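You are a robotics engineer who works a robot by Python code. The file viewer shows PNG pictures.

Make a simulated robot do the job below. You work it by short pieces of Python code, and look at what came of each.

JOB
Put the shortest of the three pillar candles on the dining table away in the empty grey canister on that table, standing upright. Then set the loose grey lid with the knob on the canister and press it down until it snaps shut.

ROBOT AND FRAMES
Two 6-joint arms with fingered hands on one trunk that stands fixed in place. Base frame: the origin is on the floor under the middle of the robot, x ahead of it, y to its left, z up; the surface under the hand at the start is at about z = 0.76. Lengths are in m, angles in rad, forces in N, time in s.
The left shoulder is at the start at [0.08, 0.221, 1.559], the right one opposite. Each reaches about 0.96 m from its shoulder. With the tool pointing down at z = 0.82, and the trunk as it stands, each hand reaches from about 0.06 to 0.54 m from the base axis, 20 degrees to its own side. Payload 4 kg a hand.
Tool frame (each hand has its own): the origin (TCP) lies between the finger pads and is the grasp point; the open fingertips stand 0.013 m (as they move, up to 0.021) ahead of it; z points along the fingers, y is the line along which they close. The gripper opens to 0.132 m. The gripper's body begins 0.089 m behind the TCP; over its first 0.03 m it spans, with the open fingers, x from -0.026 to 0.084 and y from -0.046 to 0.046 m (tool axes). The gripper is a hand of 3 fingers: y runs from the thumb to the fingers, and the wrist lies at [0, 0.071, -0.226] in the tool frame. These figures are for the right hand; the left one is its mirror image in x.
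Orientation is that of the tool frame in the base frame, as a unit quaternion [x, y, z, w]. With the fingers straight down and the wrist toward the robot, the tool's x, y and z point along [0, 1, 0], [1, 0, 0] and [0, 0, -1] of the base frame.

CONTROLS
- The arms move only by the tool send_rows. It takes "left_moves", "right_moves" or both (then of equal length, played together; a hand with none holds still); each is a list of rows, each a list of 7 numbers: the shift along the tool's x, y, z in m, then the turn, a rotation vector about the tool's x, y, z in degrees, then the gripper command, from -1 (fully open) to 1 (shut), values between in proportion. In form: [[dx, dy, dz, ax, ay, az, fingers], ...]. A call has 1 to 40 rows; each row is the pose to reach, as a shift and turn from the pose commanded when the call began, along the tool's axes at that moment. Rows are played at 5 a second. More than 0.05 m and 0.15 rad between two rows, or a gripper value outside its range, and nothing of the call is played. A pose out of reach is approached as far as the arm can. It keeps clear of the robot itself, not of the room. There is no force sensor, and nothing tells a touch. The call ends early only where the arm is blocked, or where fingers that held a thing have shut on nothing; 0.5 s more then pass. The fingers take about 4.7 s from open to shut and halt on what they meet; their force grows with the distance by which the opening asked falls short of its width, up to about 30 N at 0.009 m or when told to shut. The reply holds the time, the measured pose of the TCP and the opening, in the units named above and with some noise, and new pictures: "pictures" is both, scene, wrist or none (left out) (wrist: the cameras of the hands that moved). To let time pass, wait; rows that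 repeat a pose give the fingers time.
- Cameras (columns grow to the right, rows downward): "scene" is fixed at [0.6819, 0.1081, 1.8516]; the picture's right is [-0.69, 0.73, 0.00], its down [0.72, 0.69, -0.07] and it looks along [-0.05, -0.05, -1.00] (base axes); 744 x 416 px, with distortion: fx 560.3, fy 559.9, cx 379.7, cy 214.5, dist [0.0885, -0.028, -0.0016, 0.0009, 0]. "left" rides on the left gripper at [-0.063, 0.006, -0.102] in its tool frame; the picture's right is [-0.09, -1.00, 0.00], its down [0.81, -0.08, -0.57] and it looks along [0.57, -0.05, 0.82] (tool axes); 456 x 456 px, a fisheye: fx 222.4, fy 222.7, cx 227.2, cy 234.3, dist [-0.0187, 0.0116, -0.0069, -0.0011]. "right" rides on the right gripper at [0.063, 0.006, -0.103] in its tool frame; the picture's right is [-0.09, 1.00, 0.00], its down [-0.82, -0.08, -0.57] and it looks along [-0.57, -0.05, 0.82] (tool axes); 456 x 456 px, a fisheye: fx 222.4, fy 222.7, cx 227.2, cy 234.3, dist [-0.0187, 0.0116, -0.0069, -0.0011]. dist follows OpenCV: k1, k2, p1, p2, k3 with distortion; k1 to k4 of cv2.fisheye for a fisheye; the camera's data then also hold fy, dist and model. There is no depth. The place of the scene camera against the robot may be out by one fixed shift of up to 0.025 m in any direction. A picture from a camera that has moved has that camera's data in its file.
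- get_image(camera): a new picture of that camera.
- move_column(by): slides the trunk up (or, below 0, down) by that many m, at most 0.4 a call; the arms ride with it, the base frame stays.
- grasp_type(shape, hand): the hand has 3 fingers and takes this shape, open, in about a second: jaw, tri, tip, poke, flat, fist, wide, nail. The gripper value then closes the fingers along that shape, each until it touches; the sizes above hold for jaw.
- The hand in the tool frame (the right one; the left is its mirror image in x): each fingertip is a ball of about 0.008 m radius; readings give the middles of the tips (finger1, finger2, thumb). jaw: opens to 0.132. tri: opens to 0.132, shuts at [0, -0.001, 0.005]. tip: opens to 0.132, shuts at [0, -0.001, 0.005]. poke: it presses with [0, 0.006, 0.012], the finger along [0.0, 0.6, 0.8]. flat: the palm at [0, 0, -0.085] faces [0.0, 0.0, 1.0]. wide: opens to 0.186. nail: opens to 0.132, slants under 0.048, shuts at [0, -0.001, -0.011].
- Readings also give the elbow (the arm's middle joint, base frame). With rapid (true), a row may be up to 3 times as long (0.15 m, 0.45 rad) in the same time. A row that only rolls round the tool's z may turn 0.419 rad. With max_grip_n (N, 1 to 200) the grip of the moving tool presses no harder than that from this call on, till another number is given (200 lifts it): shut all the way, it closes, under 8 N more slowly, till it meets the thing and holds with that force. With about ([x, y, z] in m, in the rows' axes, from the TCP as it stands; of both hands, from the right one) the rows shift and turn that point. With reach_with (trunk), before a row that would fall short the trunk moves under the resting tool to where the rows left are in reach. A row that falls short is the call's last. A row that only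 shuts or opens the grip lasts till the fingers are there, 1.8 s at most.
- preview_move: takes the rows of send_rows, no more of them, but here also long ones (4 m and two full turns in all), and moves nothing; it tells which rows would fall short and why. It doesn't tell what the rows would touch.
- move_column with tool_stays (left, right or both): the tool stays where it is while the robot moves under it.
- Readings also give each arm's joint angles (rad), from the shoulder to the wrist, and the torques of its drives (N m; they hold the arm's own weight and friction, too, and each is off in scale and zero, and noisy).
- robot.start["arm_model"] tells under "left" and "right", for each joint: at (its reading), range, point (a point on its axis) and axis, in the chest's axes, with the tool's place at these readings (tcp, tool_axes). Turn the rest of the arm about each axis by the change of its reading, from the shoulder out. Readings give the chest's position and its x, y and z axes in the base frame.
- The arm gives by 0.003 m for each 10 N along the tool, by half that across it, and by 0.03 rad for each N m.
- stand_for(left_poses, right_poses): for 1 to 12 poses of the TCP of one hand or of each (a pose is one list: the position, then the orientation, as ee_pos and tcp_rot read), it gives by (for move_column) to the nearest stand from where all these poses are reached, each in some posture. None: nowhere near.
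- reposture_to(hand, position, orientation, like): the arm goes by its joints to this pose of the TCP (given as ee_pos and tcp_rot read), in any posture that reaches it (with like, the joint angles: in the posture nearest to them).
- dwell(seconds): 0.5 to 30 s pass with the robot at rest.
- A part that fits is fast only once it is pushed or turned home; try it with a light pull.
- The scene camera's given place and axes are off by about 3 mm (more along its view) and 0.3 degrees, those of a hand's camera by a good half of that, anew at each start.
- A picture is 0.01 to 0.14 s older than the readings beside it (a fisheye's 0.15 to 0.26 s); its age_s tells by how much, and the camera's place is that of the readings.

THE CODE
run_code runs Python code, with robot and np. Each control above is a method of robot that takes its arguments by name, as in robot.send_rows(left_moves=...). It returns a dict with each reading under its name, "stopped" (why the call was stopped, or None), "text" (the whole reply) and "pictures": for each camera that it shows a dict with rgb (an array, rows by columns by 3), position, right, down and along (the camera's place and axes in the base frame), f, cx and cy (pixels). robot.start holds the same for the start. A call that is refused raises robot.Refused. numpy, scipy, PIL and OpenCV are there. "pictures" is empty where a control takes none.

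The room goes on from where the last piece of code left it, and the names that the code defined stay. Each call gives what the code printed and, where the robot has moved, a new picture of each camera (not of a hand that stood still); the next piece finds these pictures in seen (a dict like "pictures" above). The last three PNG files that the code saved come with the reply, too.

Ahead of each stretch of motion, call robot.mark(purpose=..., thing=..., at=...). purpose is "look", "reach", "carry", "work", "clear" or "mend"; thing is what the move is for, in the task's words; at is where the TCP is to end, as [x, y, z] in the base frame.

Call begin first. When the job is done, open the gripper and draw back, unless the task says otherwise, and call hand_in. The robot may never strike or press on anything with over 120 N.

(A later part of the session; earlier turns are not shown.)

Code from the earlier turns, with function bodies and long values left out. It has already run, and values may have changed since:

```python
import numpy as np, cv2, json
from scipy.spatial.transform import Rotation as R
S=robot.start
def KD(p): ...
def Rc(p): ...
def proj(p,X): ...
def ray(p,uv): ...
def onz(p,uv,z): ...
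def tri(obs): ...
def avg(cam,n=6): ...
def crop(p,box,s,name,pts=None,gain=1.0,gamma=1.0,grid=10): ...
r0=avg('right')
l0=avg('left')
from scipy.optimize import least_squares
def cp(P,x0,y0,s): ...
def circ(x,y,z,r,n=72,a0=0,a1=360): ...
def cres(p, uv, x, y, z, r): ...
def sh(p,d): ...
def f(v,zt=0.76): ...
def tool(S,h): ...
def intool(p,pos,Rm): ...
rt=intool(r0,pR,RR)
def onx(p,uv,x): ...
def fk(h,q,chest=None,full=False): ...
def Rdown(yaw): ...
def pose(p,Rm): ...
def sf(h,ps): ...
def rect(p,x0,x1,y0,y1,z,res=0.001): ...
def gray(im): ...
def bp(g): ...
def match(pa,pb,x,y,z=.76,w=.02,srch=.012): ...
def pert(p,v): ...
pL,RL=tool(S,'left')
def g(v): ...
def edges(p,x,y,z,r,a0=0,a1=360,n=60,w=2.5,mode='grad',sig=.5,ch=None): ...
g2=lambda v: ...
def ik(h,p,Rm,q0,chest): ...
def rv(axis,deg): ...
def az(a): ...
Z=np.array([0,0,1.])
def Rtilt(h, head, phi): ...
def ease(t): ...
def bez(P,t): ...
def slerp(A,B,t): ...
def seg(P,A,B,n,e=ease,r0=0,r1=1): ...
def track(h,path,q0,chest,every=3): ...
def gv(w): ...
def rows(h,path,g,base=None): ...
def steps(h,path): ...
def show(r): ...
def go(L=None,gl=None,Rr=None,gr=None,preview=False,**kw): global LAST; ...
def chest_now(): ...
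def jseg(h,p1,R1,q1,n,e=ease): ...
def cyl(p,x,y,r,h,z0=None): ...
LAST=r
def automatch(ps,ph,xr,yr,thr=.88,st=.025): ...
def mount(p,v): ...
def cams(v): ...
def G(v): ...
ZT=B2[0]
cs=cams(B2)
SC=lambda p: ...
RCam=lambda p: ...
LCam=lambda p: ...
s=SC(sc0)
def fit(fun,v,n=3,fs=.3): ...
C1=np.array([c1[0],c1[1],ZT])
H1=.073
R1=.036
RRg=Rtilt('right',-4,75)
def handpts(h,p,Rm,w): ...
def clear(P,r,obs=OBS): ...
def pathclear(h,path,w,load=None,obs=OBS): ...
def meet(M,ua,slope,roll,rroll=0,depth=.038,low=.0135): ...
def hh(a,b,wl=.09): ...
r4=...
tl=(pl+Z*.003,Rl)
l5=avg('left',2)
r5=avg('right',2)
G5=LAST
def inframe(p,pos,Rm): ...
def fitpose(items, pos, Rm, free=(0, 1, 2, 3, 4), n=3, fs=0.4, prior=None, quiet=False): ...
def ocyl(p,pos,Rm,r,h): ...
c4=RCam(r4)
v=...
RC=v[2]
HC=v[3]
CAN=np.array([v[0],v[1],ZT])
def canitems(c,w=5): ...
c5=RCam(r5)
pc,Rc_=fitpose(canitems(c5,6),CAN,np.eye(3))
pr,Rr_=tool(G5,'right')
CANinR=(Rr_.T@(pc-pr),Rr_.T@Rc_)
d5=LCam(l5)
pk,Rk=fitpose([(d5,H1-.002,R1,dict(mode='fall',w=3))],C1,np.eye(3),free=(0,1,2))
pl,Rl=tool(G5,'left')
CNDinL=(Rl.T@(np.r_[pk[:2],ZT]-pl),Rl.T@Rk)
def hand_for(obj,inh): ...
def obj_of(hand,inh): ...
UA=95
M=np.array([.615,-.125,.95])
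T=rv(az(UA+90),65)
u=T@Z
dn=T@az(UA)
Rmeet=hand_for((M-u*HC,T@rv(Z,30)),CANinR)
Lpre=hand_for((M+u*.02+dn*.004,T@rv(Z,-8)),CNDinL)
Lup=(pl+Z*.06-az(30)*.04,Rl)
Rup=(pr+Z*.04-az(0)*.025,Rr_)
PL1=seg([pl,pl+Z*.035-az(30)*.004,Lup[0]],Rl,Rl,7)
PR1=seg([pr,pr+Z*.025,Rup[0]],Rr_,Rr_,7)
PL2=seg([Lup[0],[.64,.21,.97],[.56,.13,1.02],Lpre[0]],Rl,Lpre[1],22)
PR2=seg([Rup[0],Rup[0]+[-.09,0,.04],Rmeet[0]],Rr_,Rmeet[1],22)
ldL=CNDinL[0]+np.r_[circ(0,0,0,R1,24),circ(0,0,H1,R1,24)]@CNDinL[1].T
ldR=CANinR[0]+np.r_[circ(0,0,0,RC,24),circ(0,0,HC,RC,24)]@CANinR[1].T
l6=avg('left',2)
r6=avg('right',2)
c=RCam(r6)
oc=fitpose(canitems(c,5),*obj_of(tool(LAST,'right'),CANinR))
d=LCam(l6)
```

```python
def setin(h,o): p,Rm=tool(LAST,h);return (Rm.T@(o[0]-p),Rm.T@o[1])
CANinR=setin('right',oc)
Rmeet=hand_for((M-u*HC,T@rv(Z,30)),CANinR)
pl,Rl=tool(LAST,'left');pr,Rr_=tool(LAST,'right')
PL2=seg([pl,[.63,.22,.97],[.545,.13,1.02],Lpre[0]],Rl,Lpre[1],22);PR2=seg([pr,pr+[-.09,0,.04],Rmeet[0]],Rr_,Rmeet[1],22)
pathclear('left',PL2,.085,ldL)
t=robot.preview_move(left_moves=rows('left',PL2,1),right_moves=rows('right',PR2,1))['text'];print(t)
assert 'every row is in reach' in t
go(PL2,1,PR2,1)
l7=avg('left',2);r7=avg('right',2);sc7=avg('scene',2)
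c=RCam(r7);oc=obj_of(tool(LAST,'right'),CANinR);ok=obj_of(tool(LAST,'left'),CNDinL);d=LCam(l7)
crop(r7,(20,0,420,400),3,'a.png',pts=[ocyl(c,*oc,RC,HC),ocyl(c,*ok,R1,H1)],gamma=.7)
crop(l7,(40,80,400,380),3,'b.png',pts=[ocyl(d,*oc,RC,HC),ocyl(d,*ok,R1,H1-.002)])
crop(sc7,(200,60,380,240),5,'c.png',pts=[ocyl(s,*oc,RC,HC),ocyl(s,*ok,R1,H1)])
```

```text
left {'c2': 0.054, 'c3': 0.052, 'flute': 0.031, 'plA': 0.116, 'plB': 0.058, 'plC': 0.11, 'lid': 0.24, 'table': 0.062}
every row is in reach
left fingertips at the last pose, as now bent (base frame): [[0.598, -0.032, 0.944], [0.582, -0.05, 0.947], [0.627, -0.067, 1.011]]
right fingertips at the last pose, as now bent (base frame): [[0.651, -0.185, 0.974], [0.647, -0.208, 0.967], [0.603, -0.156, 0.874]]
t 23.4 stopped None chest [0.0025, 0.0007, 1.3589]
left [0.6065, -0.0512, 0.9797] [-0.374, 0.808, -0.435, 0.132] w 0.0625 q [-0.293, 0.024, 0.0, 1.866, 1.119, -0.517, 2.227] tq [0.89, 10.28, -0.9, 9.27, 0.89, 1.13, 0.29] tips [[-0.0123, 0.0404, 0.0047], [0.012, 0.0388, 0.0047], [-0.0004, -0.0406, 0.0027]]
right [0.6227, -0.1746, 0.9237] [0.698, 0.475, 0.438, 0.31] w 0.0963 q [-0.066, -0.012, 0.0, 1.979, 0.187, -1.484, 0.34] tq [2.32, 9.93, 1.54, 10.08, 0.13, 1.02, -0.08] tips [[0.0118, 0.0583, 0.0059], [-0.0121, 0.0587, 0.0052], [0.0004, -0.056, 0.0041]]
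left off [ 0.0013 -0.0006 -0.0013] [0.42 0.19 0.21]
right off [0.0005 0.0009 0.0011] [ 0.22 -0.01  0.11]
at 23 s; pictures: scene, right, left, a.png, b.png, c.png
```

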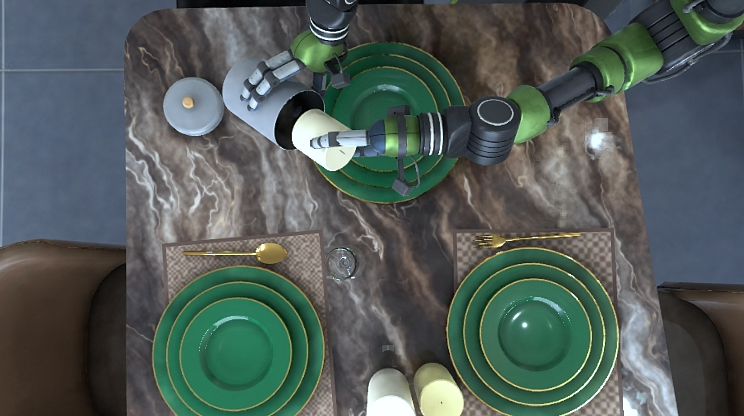

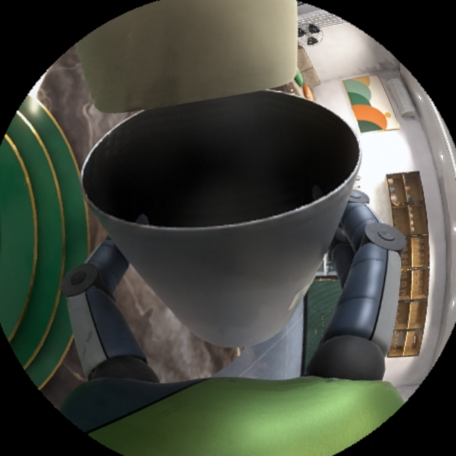

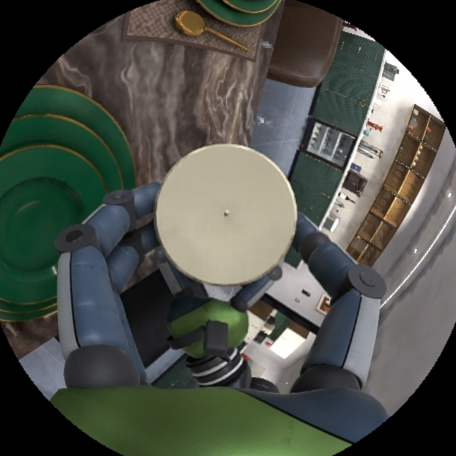

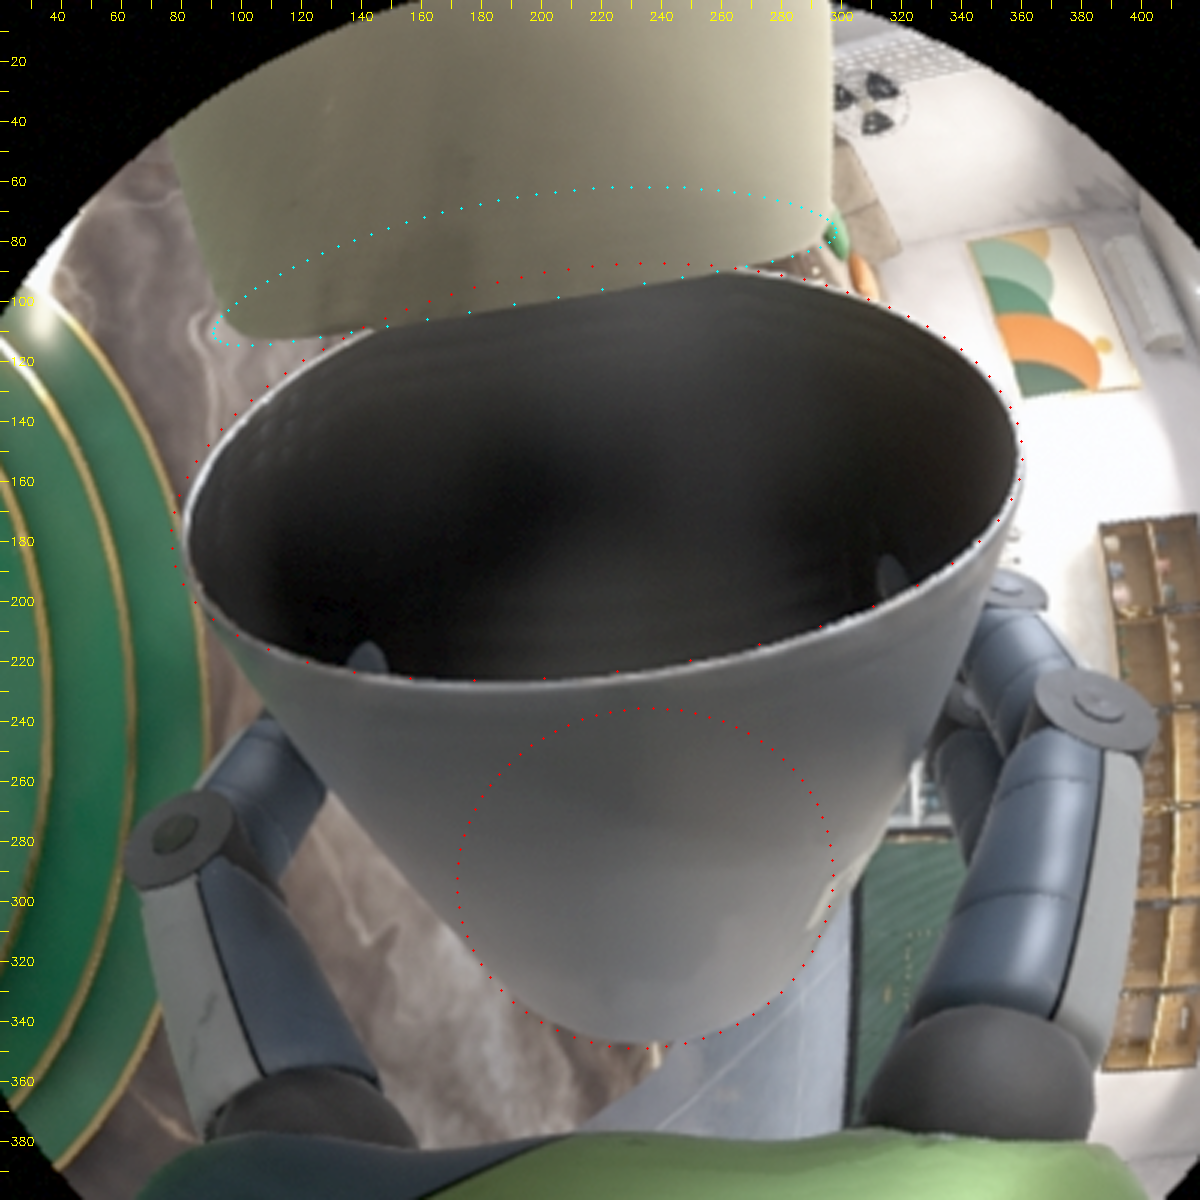

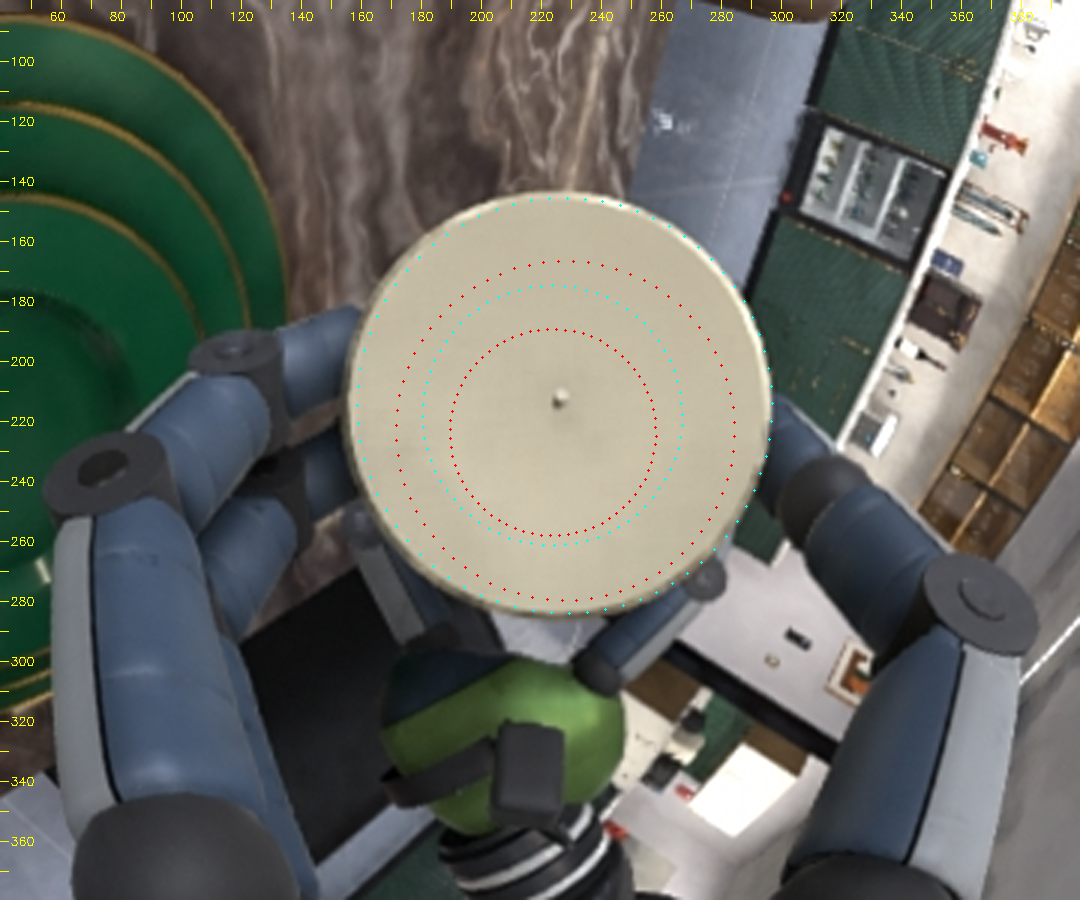

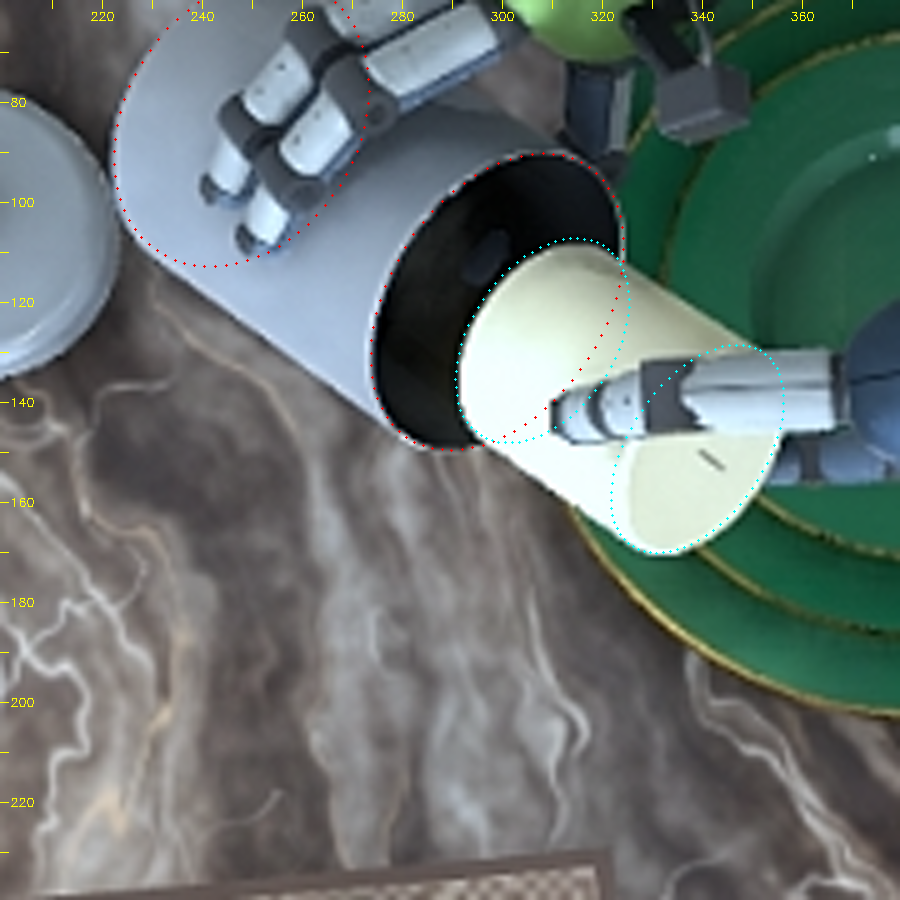

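```python
def canitems(c,w=5): return [(c,HC,RC-.0011,dict(mode='rise',w=w,a0=-150,a1=150,n=60)),(c,HC,RC-.0006,dict(mode='ridge',w=w,a0=130,a1=235,n=30)),(c,0,RC,dict(mode='grad',a0=130,a1=235,n=24,w=3))]
oc=fitpose(canitems(c,5),*obj_of(tool(LAST,'right'),CANinR),n=4,fs=.3)
CANinR=setin('right',oc)
crop(r7,(20,0,420,400),3,'a.png',pts=[ocyl(c,*oc,RC,HC),ocyl(c,*ok,R1,H1)],gamma=.7)
u=oc[1][:,2];Mm=oc[0]+u*HC;dn=-Z+u*u[2];dn/=np.linalg.norm(dn)
print('slope',np.degrees(np.arcsin(u[2])),'axis angle',np.degrees(np.arccos(u@ok[1][:,2])),'cand rel',(ok[0]-Mm)@u,(ok[0]-Mm)@dn,(ok[0]-Mm)@np.cross(u,dn))
def align(Rm,u): 
    a=np.cross(Rm[:,2],u);return R.from_rotvec(a/np.linalg.norm(a)*np.arctan2(np.linalg.norm(a),Rm[:,2]@u)).as_matrix()@Rm
Lin=hand_for((Mm-u*.038+dn*.0135,align(ok[1],u)),CNDinL)
tips=Lin[0]+np.array(LAST['left_fingertips'])@Lin[1].T;print('tips above the rim plane',(tips-Mm)@u-.008, hh(Lin,tool(LAST,'right')))
pl,Rl=tool(LAST,'left')
PL=seg([pl,Lin[0]-dn*.008+u*.008,Lin[0]],Rl,Lin[1],10)
t=robot.preview_move(left_moves=rows('left',PL,1))['text'];print(t)
assert 'every row is in reach' in t and ((tips-Mm)@u-.008).min()>.002
robot.mark(purpose='carry',thing='shortest pillar candle into the grey canister',at=Lin[0].round(3).tolist())
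go(PL,1)
l8=avg('left',2);r8=avg('right',2);sc8=avg('scene',2)
c=RCam(r8);oc=obj_of(tool(LAST,'right'),CANinR);ok=obj_of(tool(LAST,'left'),CNDinL);d=LCam(l8)
crop(r8,(20,0,420,400),3,'b.png',pts=[ocyl(c,*oc,RC,HC),ocyl(c,*ok,R1,H1)],gamma=.7)
crop(sc8,(200,40,380,220),5,'c.png',pts=[ocyl(s,*oc,RC,HC),ocyl(s,*ok,R1,H1)])
```

```text
delta [ 0.0007 -0.0019 -0.0008 -0.0092 -0.0071] med res 0.31
slope 24.91395264639208 axis angle 0.7848331180829954 cand rel 0.01839495774159498 0.0069125887768720475 -0.0011031354656706274
tips above the rim plane [0.01791615 0.00469946 0.01295376] 0.027109992669578756
every row is in reach
left fingertips at the last pose, as now bent (base frame): [[0.601, -0.081, 0.914], [0.585, -0.098, 0.917], [0.63, -0.114, 0.981]]
t 25.7 stopped None chest [0.0024, 0.0005, 1.3589]
left [0.6083, -0.1007, 0.9505] [-0.373, 0.806, -0.441, 0.132] w 0.0625 q [-0.405, 0.059, 0.0, 1.73, 1.22, -0.37, 2.087] tq [0.58, 11.63, -0.91, 8.98, 0.84, 1.02, 0.24] tips [[-0.0123, 0.0404, 0.0047], [0.012, 0.0388, 0.0047], [-0.0004, -0.0406, 0.0027]]
right [0.6216, -0.1771, 0.923] [0.698, 0.475, 0.438, 0.31] w 0.0964 q [-0.066, -0.014, 0.0, 1.979, 0.187, -1.482, 0.34] tq [2.28, 10.77, 1.86, 9.82, 0.17, 0.84, -0.06] tips [[0.0118, 0.0583, 0.0059], [-0.0121, 0.0587, 0.0052], [0.0004, -0.056, 0.0041]]
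left off [-0.0013 -0.0014  0.001 ] [-0.14 -0.04 -0.63]
at 26 s; pictures: scene, left, a.png, b.png, c.png
```

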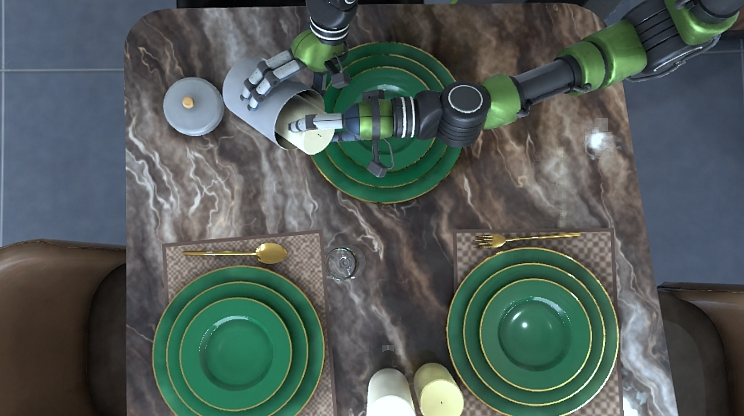

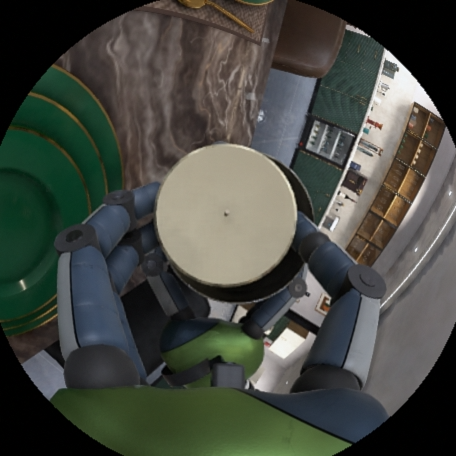

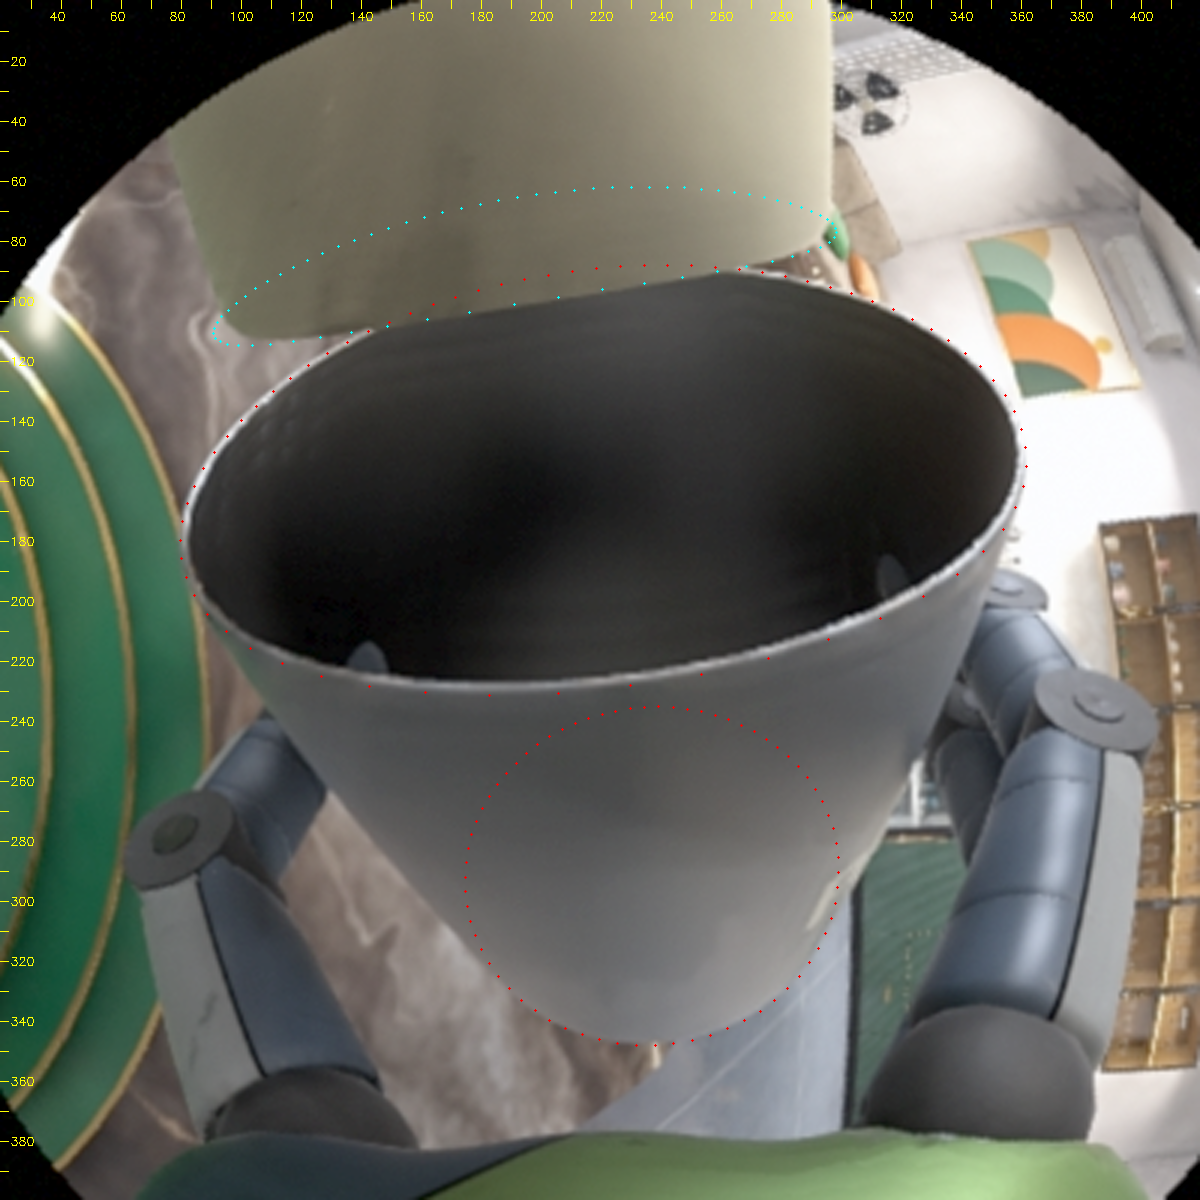

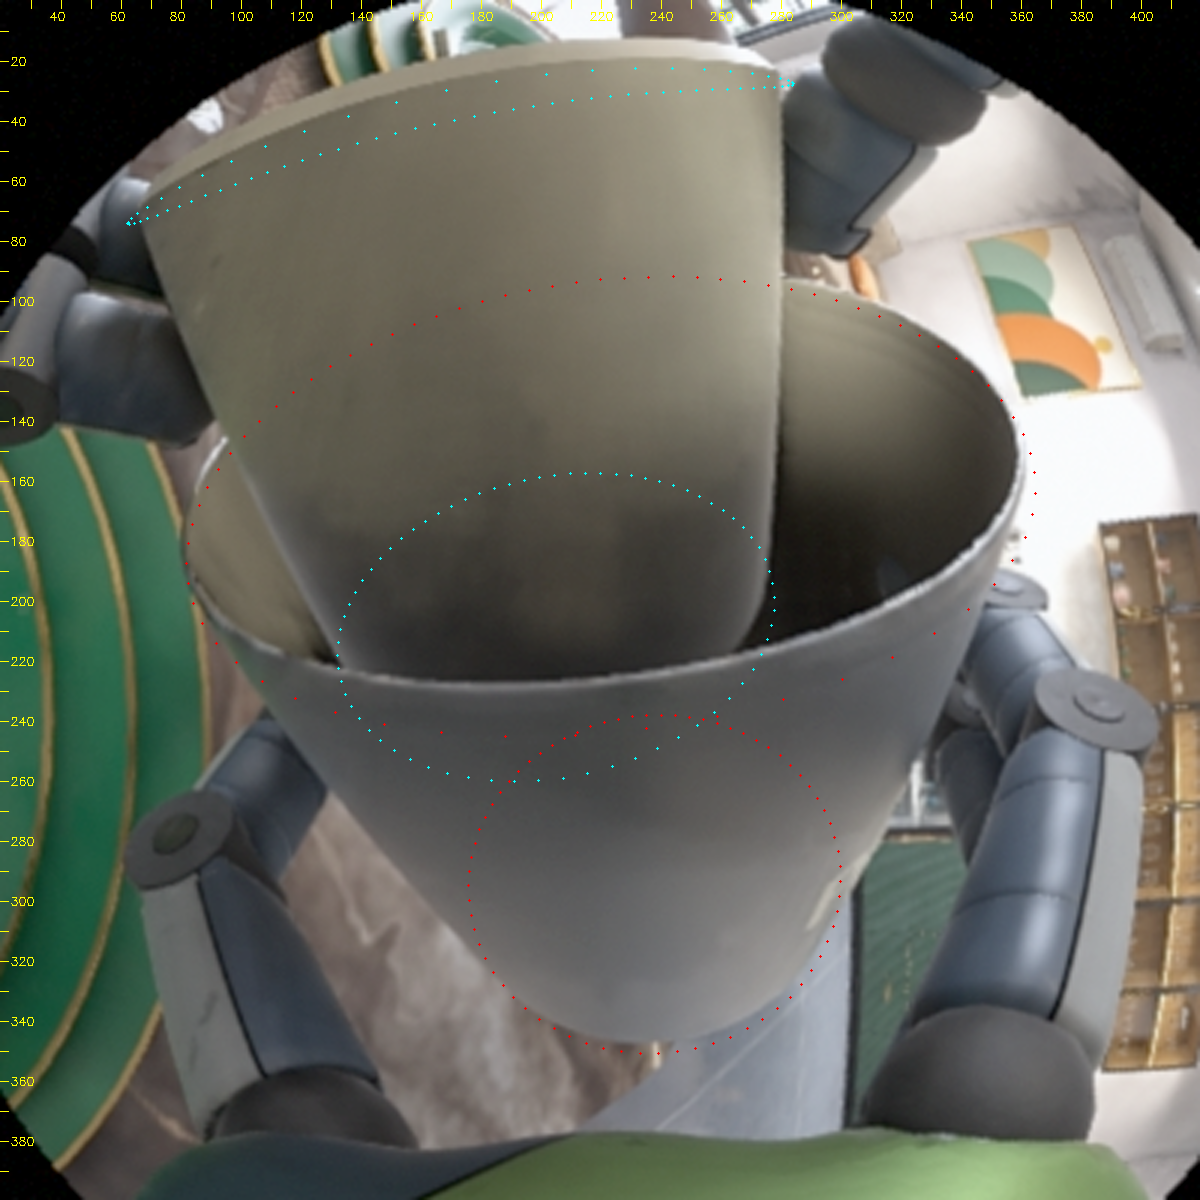

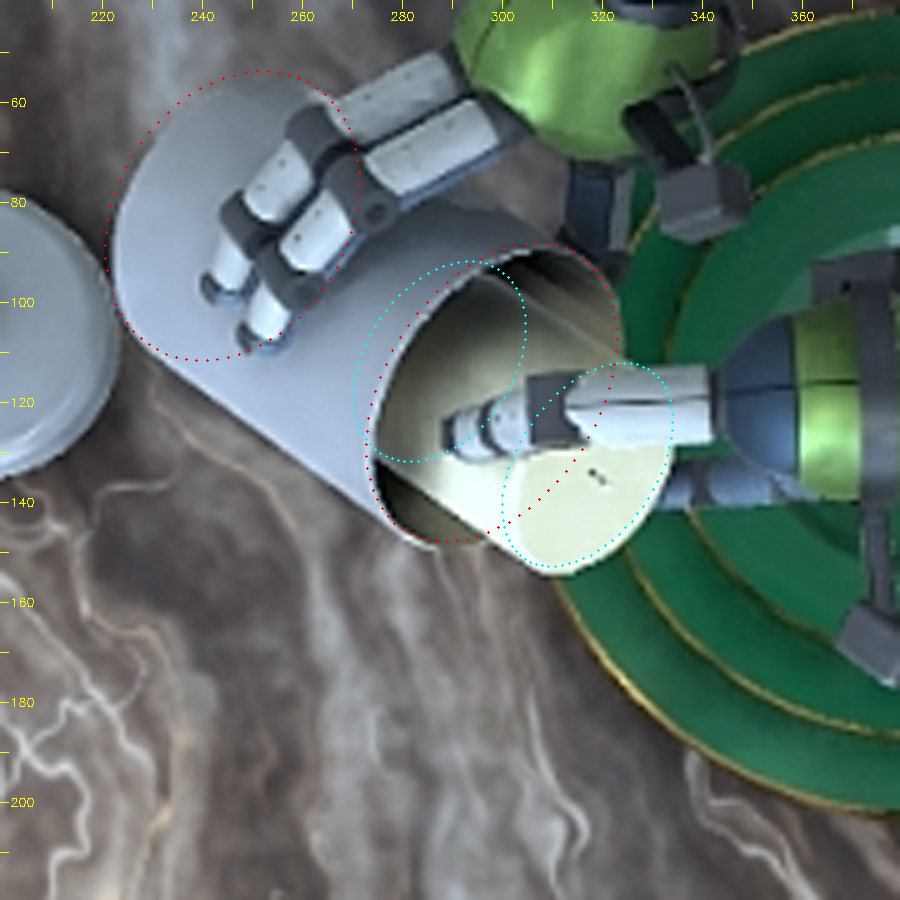

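```python
robot.mark(purpose='clear',thing='shortest pillar candle',at=Lin[0].round(3).tolist())
go([tool(LAST,'left')],gv(.088))
rr=[robot.get_image(camera='right') for i in range(4)]
print(rr[0].keys());print([x['pictures']['right']['position'] for x in rr],[x.get('right_ee_pos') for x in rr])
l9=avg('left',2);r9=avg('right',2);sc9=avg('scene',2)
crop(sc9,(200,40,380,220),5,'c.png')
```

```text
t 27.2 stopped None chest [0.0024, 0.0005, 1.3589]
left [0.6087, -0.0991, 0.95] [-0.377, 0.804, -0.44, 0.133] w 0.0897 q [-0.408, 0.059, 0.0, 1.73, 1.203, -0.36, 2.105] tq [0.65, 9.4, -1.08, 7.87, 0.4, 0.78, 0.29] tips [[-0.0122, 0.0514, 0.0055], [0.0129, 0.0522, 0.005], [-0.0001, -0.054, 0.0042]]
right [0.6219, -0.1756, 0.9229] [0.698, 0.474, 0.438, 0.31] w 0.0964 q [-0.066, -0.014, 0.0, 1.979, 0.188, -1.482, 0.34] tq [2.33, 12.07, 0.89, 11.36, 0.12, 1.46, -0.12] tips [[0.0118, 0.0583, 0.0059], [-0.0121, 0.0587, 0.0052], [0.0004, -0.056, 0.0041]]
left off [ 0.0004  0.0016 -0.0005] [-0.03  0.12  0.52]
dict_keys(['stopped', 'text', 'taken', 'pictures'])
[array([ 0.5424, -0.1174,  0.9914]), array([ 0.5424, -0.1174,  0.9914]), array([ 0.5424, -0.1174,  0.9914]), array([ 0.5424, -0.1174,  0.9914])] [None, None, None, None]
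at 27 s; pictures: scene, left, c.png
```

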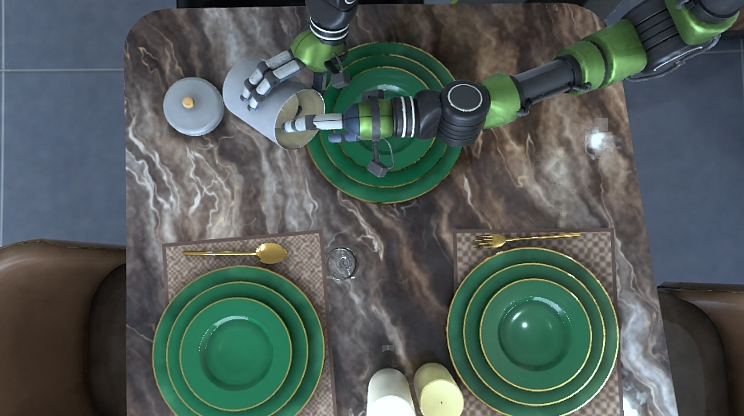

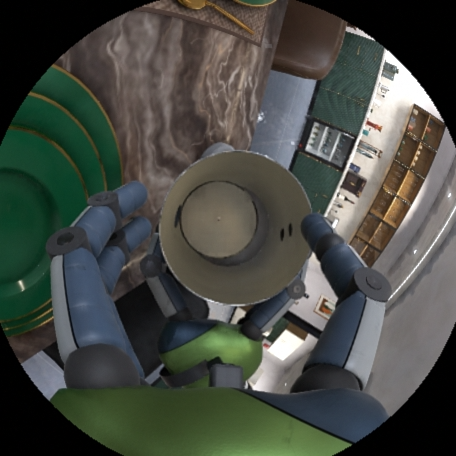

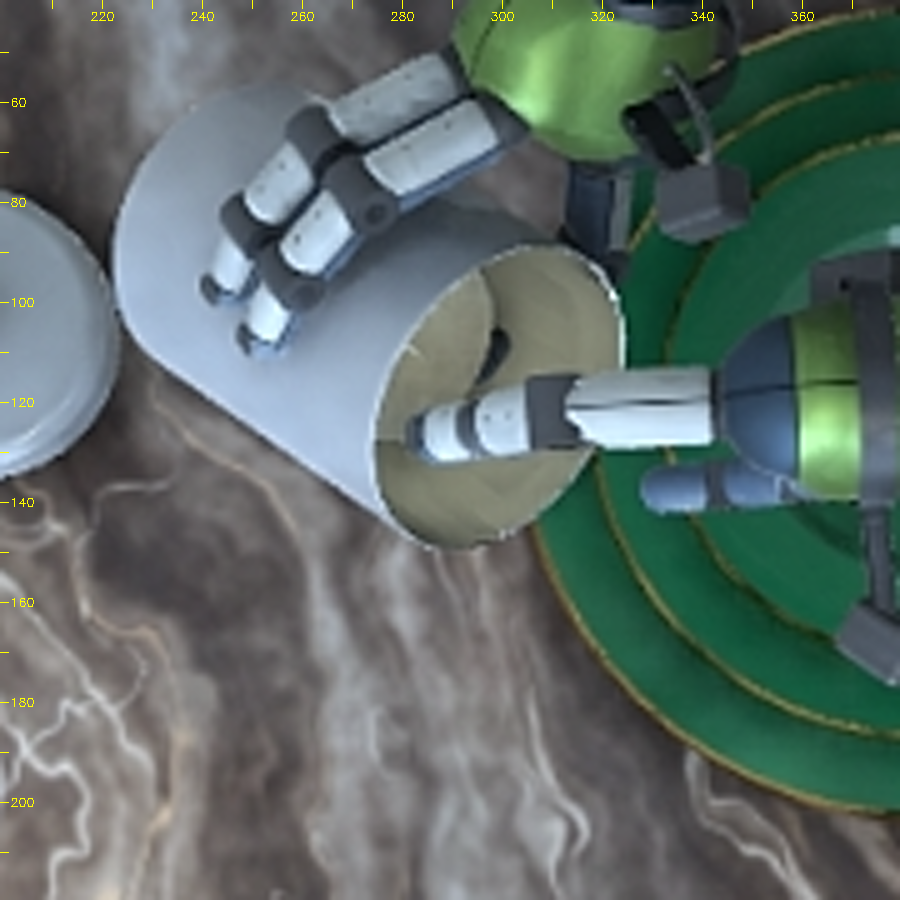

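```python
pairs=[(r0,S),(r4,None),(r5,G5)]
CinT={'right':(np.array([.063,.006,-.103]),Rc(rt)),'left':(np.array([-.063,.006,-.102]),Rc(intool(l0,pL,RL)))}
def tool_from_cam(h,p):
    Rm=Rc(p)@CinT[h][1].T;return p['position']-Rm@CinT[h][0],Rm
for p in(r4,r5,r7,r8,r9): print(tool_from_cam('right',p)[0].round(4))
print(fk('right',G5['right_joint angles'],G5['chest position'][2]-S['chest position'][2])[0],fk('right',LAST['right_joint angles'],chest_now())[0])
c=RCam(r9);th=tool_from_cam('right',r9)
o0=obj_of(th,CANinR);o0=(o0[0]+o0[1][:,2]*.002+[.001,0,0],o0[1])
oc=fitpose(canitems(c,6),*o0,n=5,fs=.3);CANinR=(th[1].T@(oc[0]-th[0]),th[1].T@oc[1])
crop(r9,(20,0,420,400),2,'a.png',pts=[ocyl(c,*oc,RC,HC)],gamma=.7)
d=LCam(l9);oc2=fitpose([(d,HC,RC-.0005,dict(mode='ridge',w=3))],*oc,free=(0,1,2))
u=oc2[1][:,2];dn=-Z+u*u[2];dn/=np.linalg.norm(dn)
ok=fitpose([(d,H1,R1-.001,dict(mode='fall',w=3))],oc2[0]+dn*.014+u*.003,oc2[1],free=(0,1,2))
print('candle base over canister base',(ok[0]-oc2[0])@u)
crop(l9,(140,130,340,330),5,'b.png',pts=[ocyl(d,*oc2,RC,HC),ocyl(d,*ok,R1,H1)])
t5=tool_from_cam('right',r5);o5=fitpose(canitems(RCam(r5),5),pc,Rc_,n=4,fs=.3);print('on table',o5[0],o5[1][:,2],'tcp over base',t5[0][2]-o5[0][2])
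SET=np.array([.802,-.187,ZT])
Rcan=align(RRg@CANinR[1],Z)
Rset=hand_for((SET,Rcan),CANinR);print(Rset[0],np.degrees(R.from_matrix(Rset[1]@RRg.T).as_rotvec()))
```

```text
[ 0.8403 -0.1875  0.8372]
[ 0.8405 -0.1874  0.8372]
[ 0.6227 -0.1757  0.9244]
[ 0.6228 -0.1757  0.9233]
[ 0.623  -0.1758  0.9228]
[ 0.83792893 -0.18704062  0.83979036] [ 0.61938354 -0.17565148  0.92448716]
delta [ 0.0006  0.0015 -0.0012  0.0017 -0.0123] med res 0.27
delta [-0.0021  0.0005  0.0024] med res 0.2
delta [-0.0006  0.0002 -0.0049] med res 0.1
candle base over canister base -0.0019117876432067176
delta [-0.0002 -0.     -0.0003  0.0002  0.0027] med res 0.31
on table [ 0.8373195  -0.18900096  0.76062417] [ 0.00385124 -0.0028231   0.9999886 ] tcp over base 0.07659480017552822
[ 0.80521813 -0.18492214  0.83804552] [0.01009357 1.75573165 0.        ]
at 27 s; pictures: a.png, b.png
```

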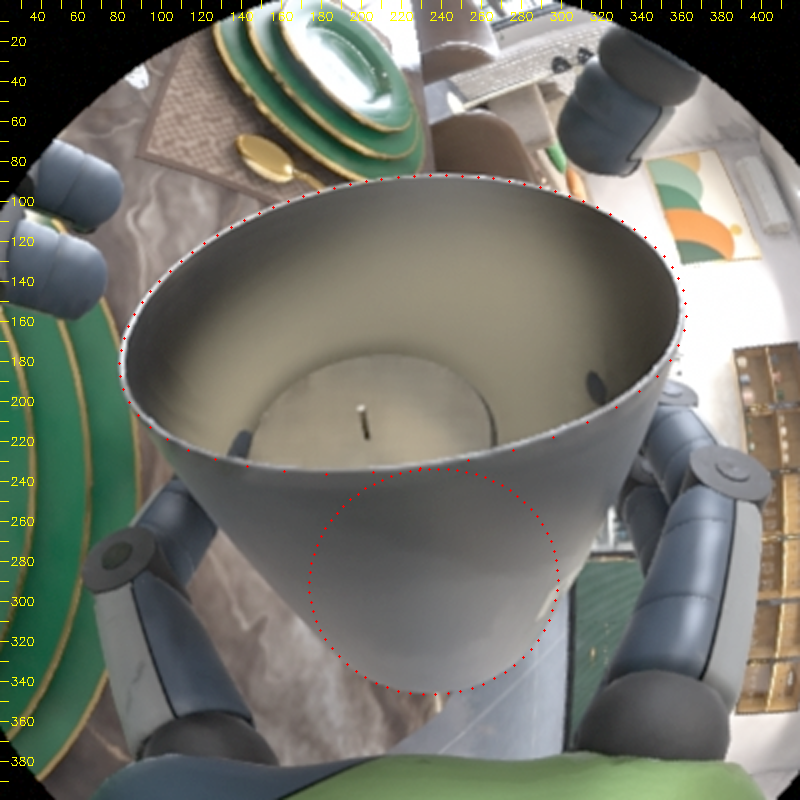

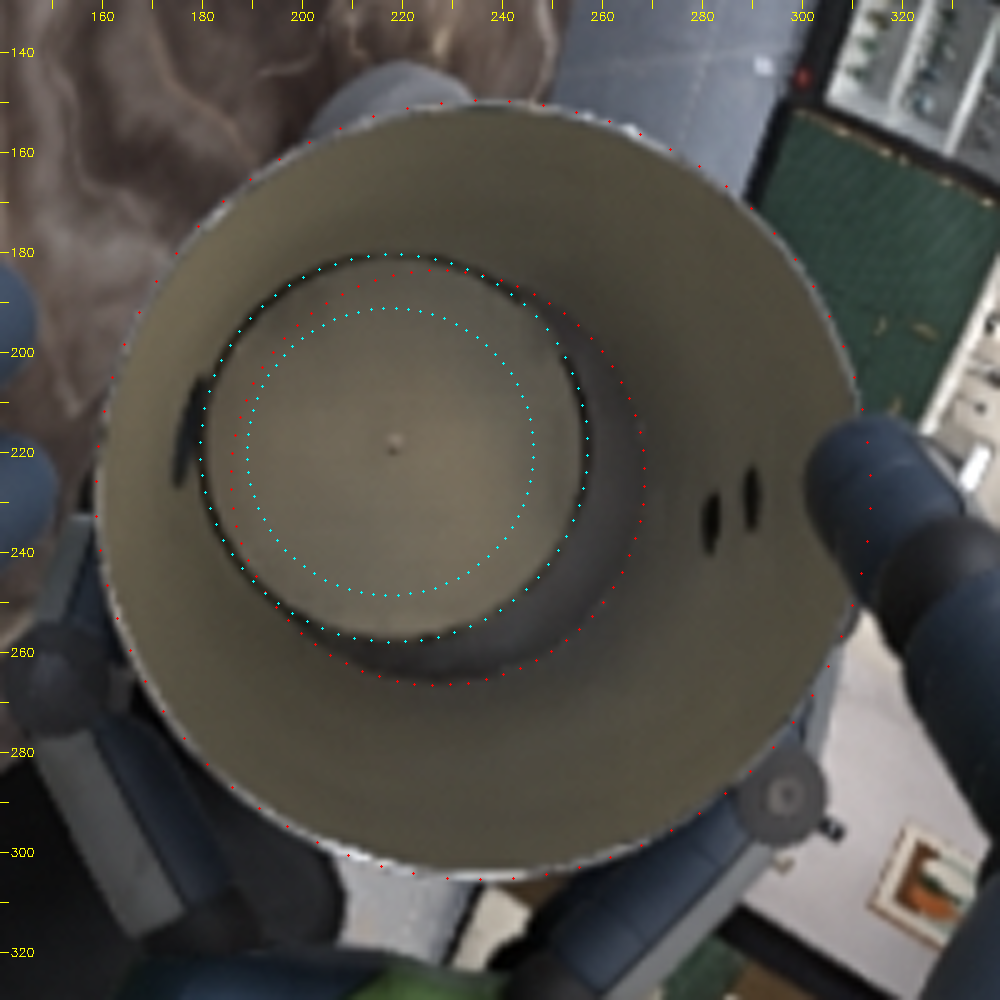

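```python
pl,Rl=tool(LAST,'left');pr,Rr_=tool(LAST,'right');pr=np.array([.6225,-.1757,.9230])
Rset=(Rset[0]-Z*.0012,Rset[1])
Lpark=pl+u*.085+np.array([-.01,0,0])
PL=seg([pl,Lpark],Rl,Rl,8);PR=[(pr,Rr_)]*2+seg([pr,pr+[.07,-.005,-.005],Rset[0]+Z*.07,Rset[0]+Z*.03,Rset[0]],Rr_,Rset[1],24,r0=0,r1=.75)
PL+= [PL[-1]]*(len(PR)-len(PL))
pathclear('right',PR[:-6],.11,ldR);pathclear('right',PR,.11,ldR);pathclear('left',PL,.1);print(min(hh(a,b) for a,b in zip(PL,PR)))
a=dict(left_moves=rows('left',PL,gv(.088)),right_moves=rows('right',PR,1,(pr,Rr_)))
t=robot.preview_move(**a)['text'];print(t);assert 'every row is in reach' in t
robot.mark(purpose='carry',thing='grey canister with the candle in it, upright onto the table',at=Rset[0].round(3).tolist())
LAST=robot.send_rows(**a);show(LAST);print(Rset[0])
l10=avg('left',2);r10=avg('right',2);sc10=avg('scene',2)
c=RCam(r10);th=tool_from_cam('right',r10);oc=fitpose(canitems(c,6),*obj_of(th,CANinR),n=5,fs=.3);print(th[0],oc[0],oc[1][:,2])
```

```text
right {'c2': 0.425, 'c3': 0.377, 'flute': 0.155, 'plA': 0.052, 'plB': 0.379, 'plC': 0.095, 'lid': 0.044, 'table': 0.017}
right {'c2': 0.425, 'c3': 0.376, 'flute': 0.155, 'plA': 0.042, 'plB': 0.379, 'plC': 0.087, 'lid': 0.044, 'table': -0.002}
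left {'c2': 0.303, 'c3': 0.296, 'flute': 0.102, 'plA': 0.085, 'plB': 0.235, 'plC': 0.272, 'lid': 0.244, 'table': 0.13}
0.0320510119470626
every row is in reach
left fingertips at the last pose, as now bent (base frame): [[0.576, 0.0, 0.94], [0.56, -0.018, 0.943], [0.619, -0.043, 1.028]]
right fingertips at the last pose, as now bent (base frame): [[0.808, -0.243, 0.847], [0.801, -0.243, 0.824], [0.812, -0.129, 0.835]]
t 32.7 stopped None chest [0.0029, 0.0007, 1.3589]
left [0.5906, -0.0234, 0.9868] [-0.377, 0.804, -0.44, 0.133] w 0.0897 q [-0.237, -0.037, 0.0, 1.944, 1.155, -0.557, 2.21] tq [1.02, 7.93, -0.92, 7.24, 0.69, 0.82, 0.18] tips [[-0.0122, 0.0514, 0.0055], [0.0129, 0.0522, 0.005], [-0.0001, -0.054, 0.0042]]
right [0.803, -0.1854, 0.8379] [0.803, -0.024, 0.595, 0.024] w 0.0963 q [0.038, 0.396, 0.0, 0.92, 1.522, -0.667, 0.065] tq [2.65, 19.49, 1.39, 10.76, 0.67, -0.21, -0.33] tips [[0.0118, 0.0583, 0.0059], [-0.0121, 0.0587, 0.0052], [0.0004, -0.056, 0.0041]]
[ 0.80521813 -0.18492214  0.83684552]
delta [-0.0007  0.0006 -0.0002  0.0035  0.0092] med res 0.4
[ 0.80431189 -0.18311292  0.83741276] [ 0.80032239 -0.18493709  0.76081088] [0.01000029 0.00080416 0.99994967]
at 33 s; pictures: scene, right, left
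```

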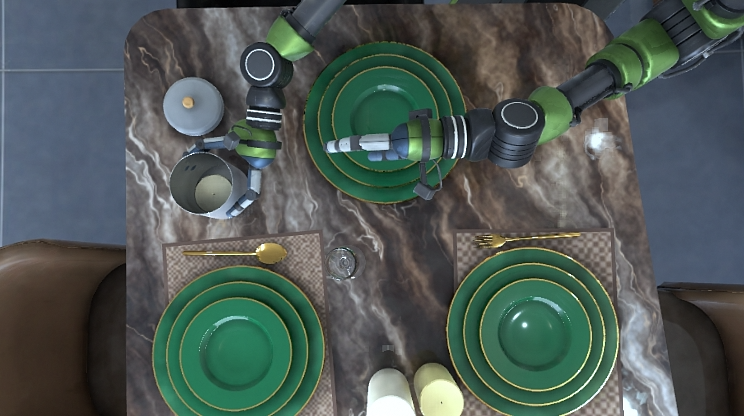

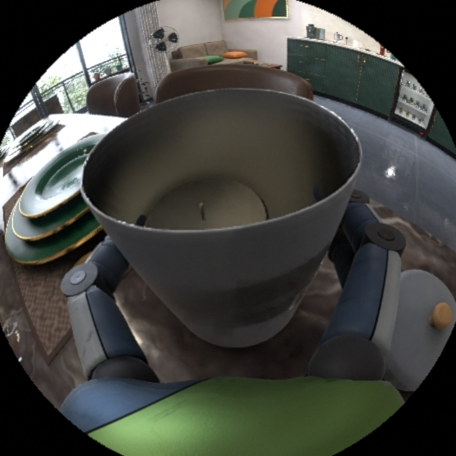

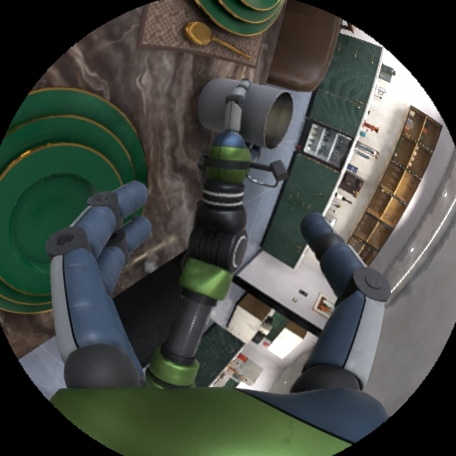

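```python
s10=SC(sc10);c10=RCam(r10);c0=cs['r0']
ld=fit(lambda v:[(s10,(v[0],v[1],ZT,v[2]),dict(mode='fall',a0=30,a1=160,n=30,w=2)),(s10,(v[0],v[1],ZT+v[3],v[2]),dict(mode='fall',a0=-160,a1=-10,n=30,w=2)),
  (c0,(v[0],v[1],ZT,v[2]),dict(mode='fall',a0=70,a1=190,n=30,w=2.5)),(c0,(v[0],v[1],ZT+v[3],v[2]),dict(mode='fall',a0=-135,a1=-50,n=20,w=2.5)),
  (cs['r1'],(v[0],v[1],ZT+v[3],v[2]),dict(mode='fall',a0=10,a1=50,n=10,w=2))],np.array([.722,-.339,.055,.014]))
crop(r10,(376,255,456,400),7,'a.png',pts=[cyl(c10,*ld)],gamma=.7)
crop(r0,(270,178,354,262),10,'b.png',pts=[cyl(c0,*ld)])
crop(sc10,(155,70,235,145),10,'c.png',pts=[cyl(s10,*ld)])
for p,uv in((s10,(187.8,101.8)),(c0,(318.3,232.6)),(c10,(441.5,315.5))):
    dd=ray(p,uv)[0];t=((ld[:2]-p['position'][:2])@dd[:2])/(dd[:2]@dd[:2]);print(p['position']+t*dd)
```

```text
[ 0.7209 -0.339   0.0549  0.0166] med res 0.1
[ 0.72126987 -0.3390197   0.80104893]
[ 0.72130561 -0.33880793  0.80075574]
[ 0.72145911 -0.33905157  0.79735476]
at 33 s; pictures: a.png, b.png, c.png
```

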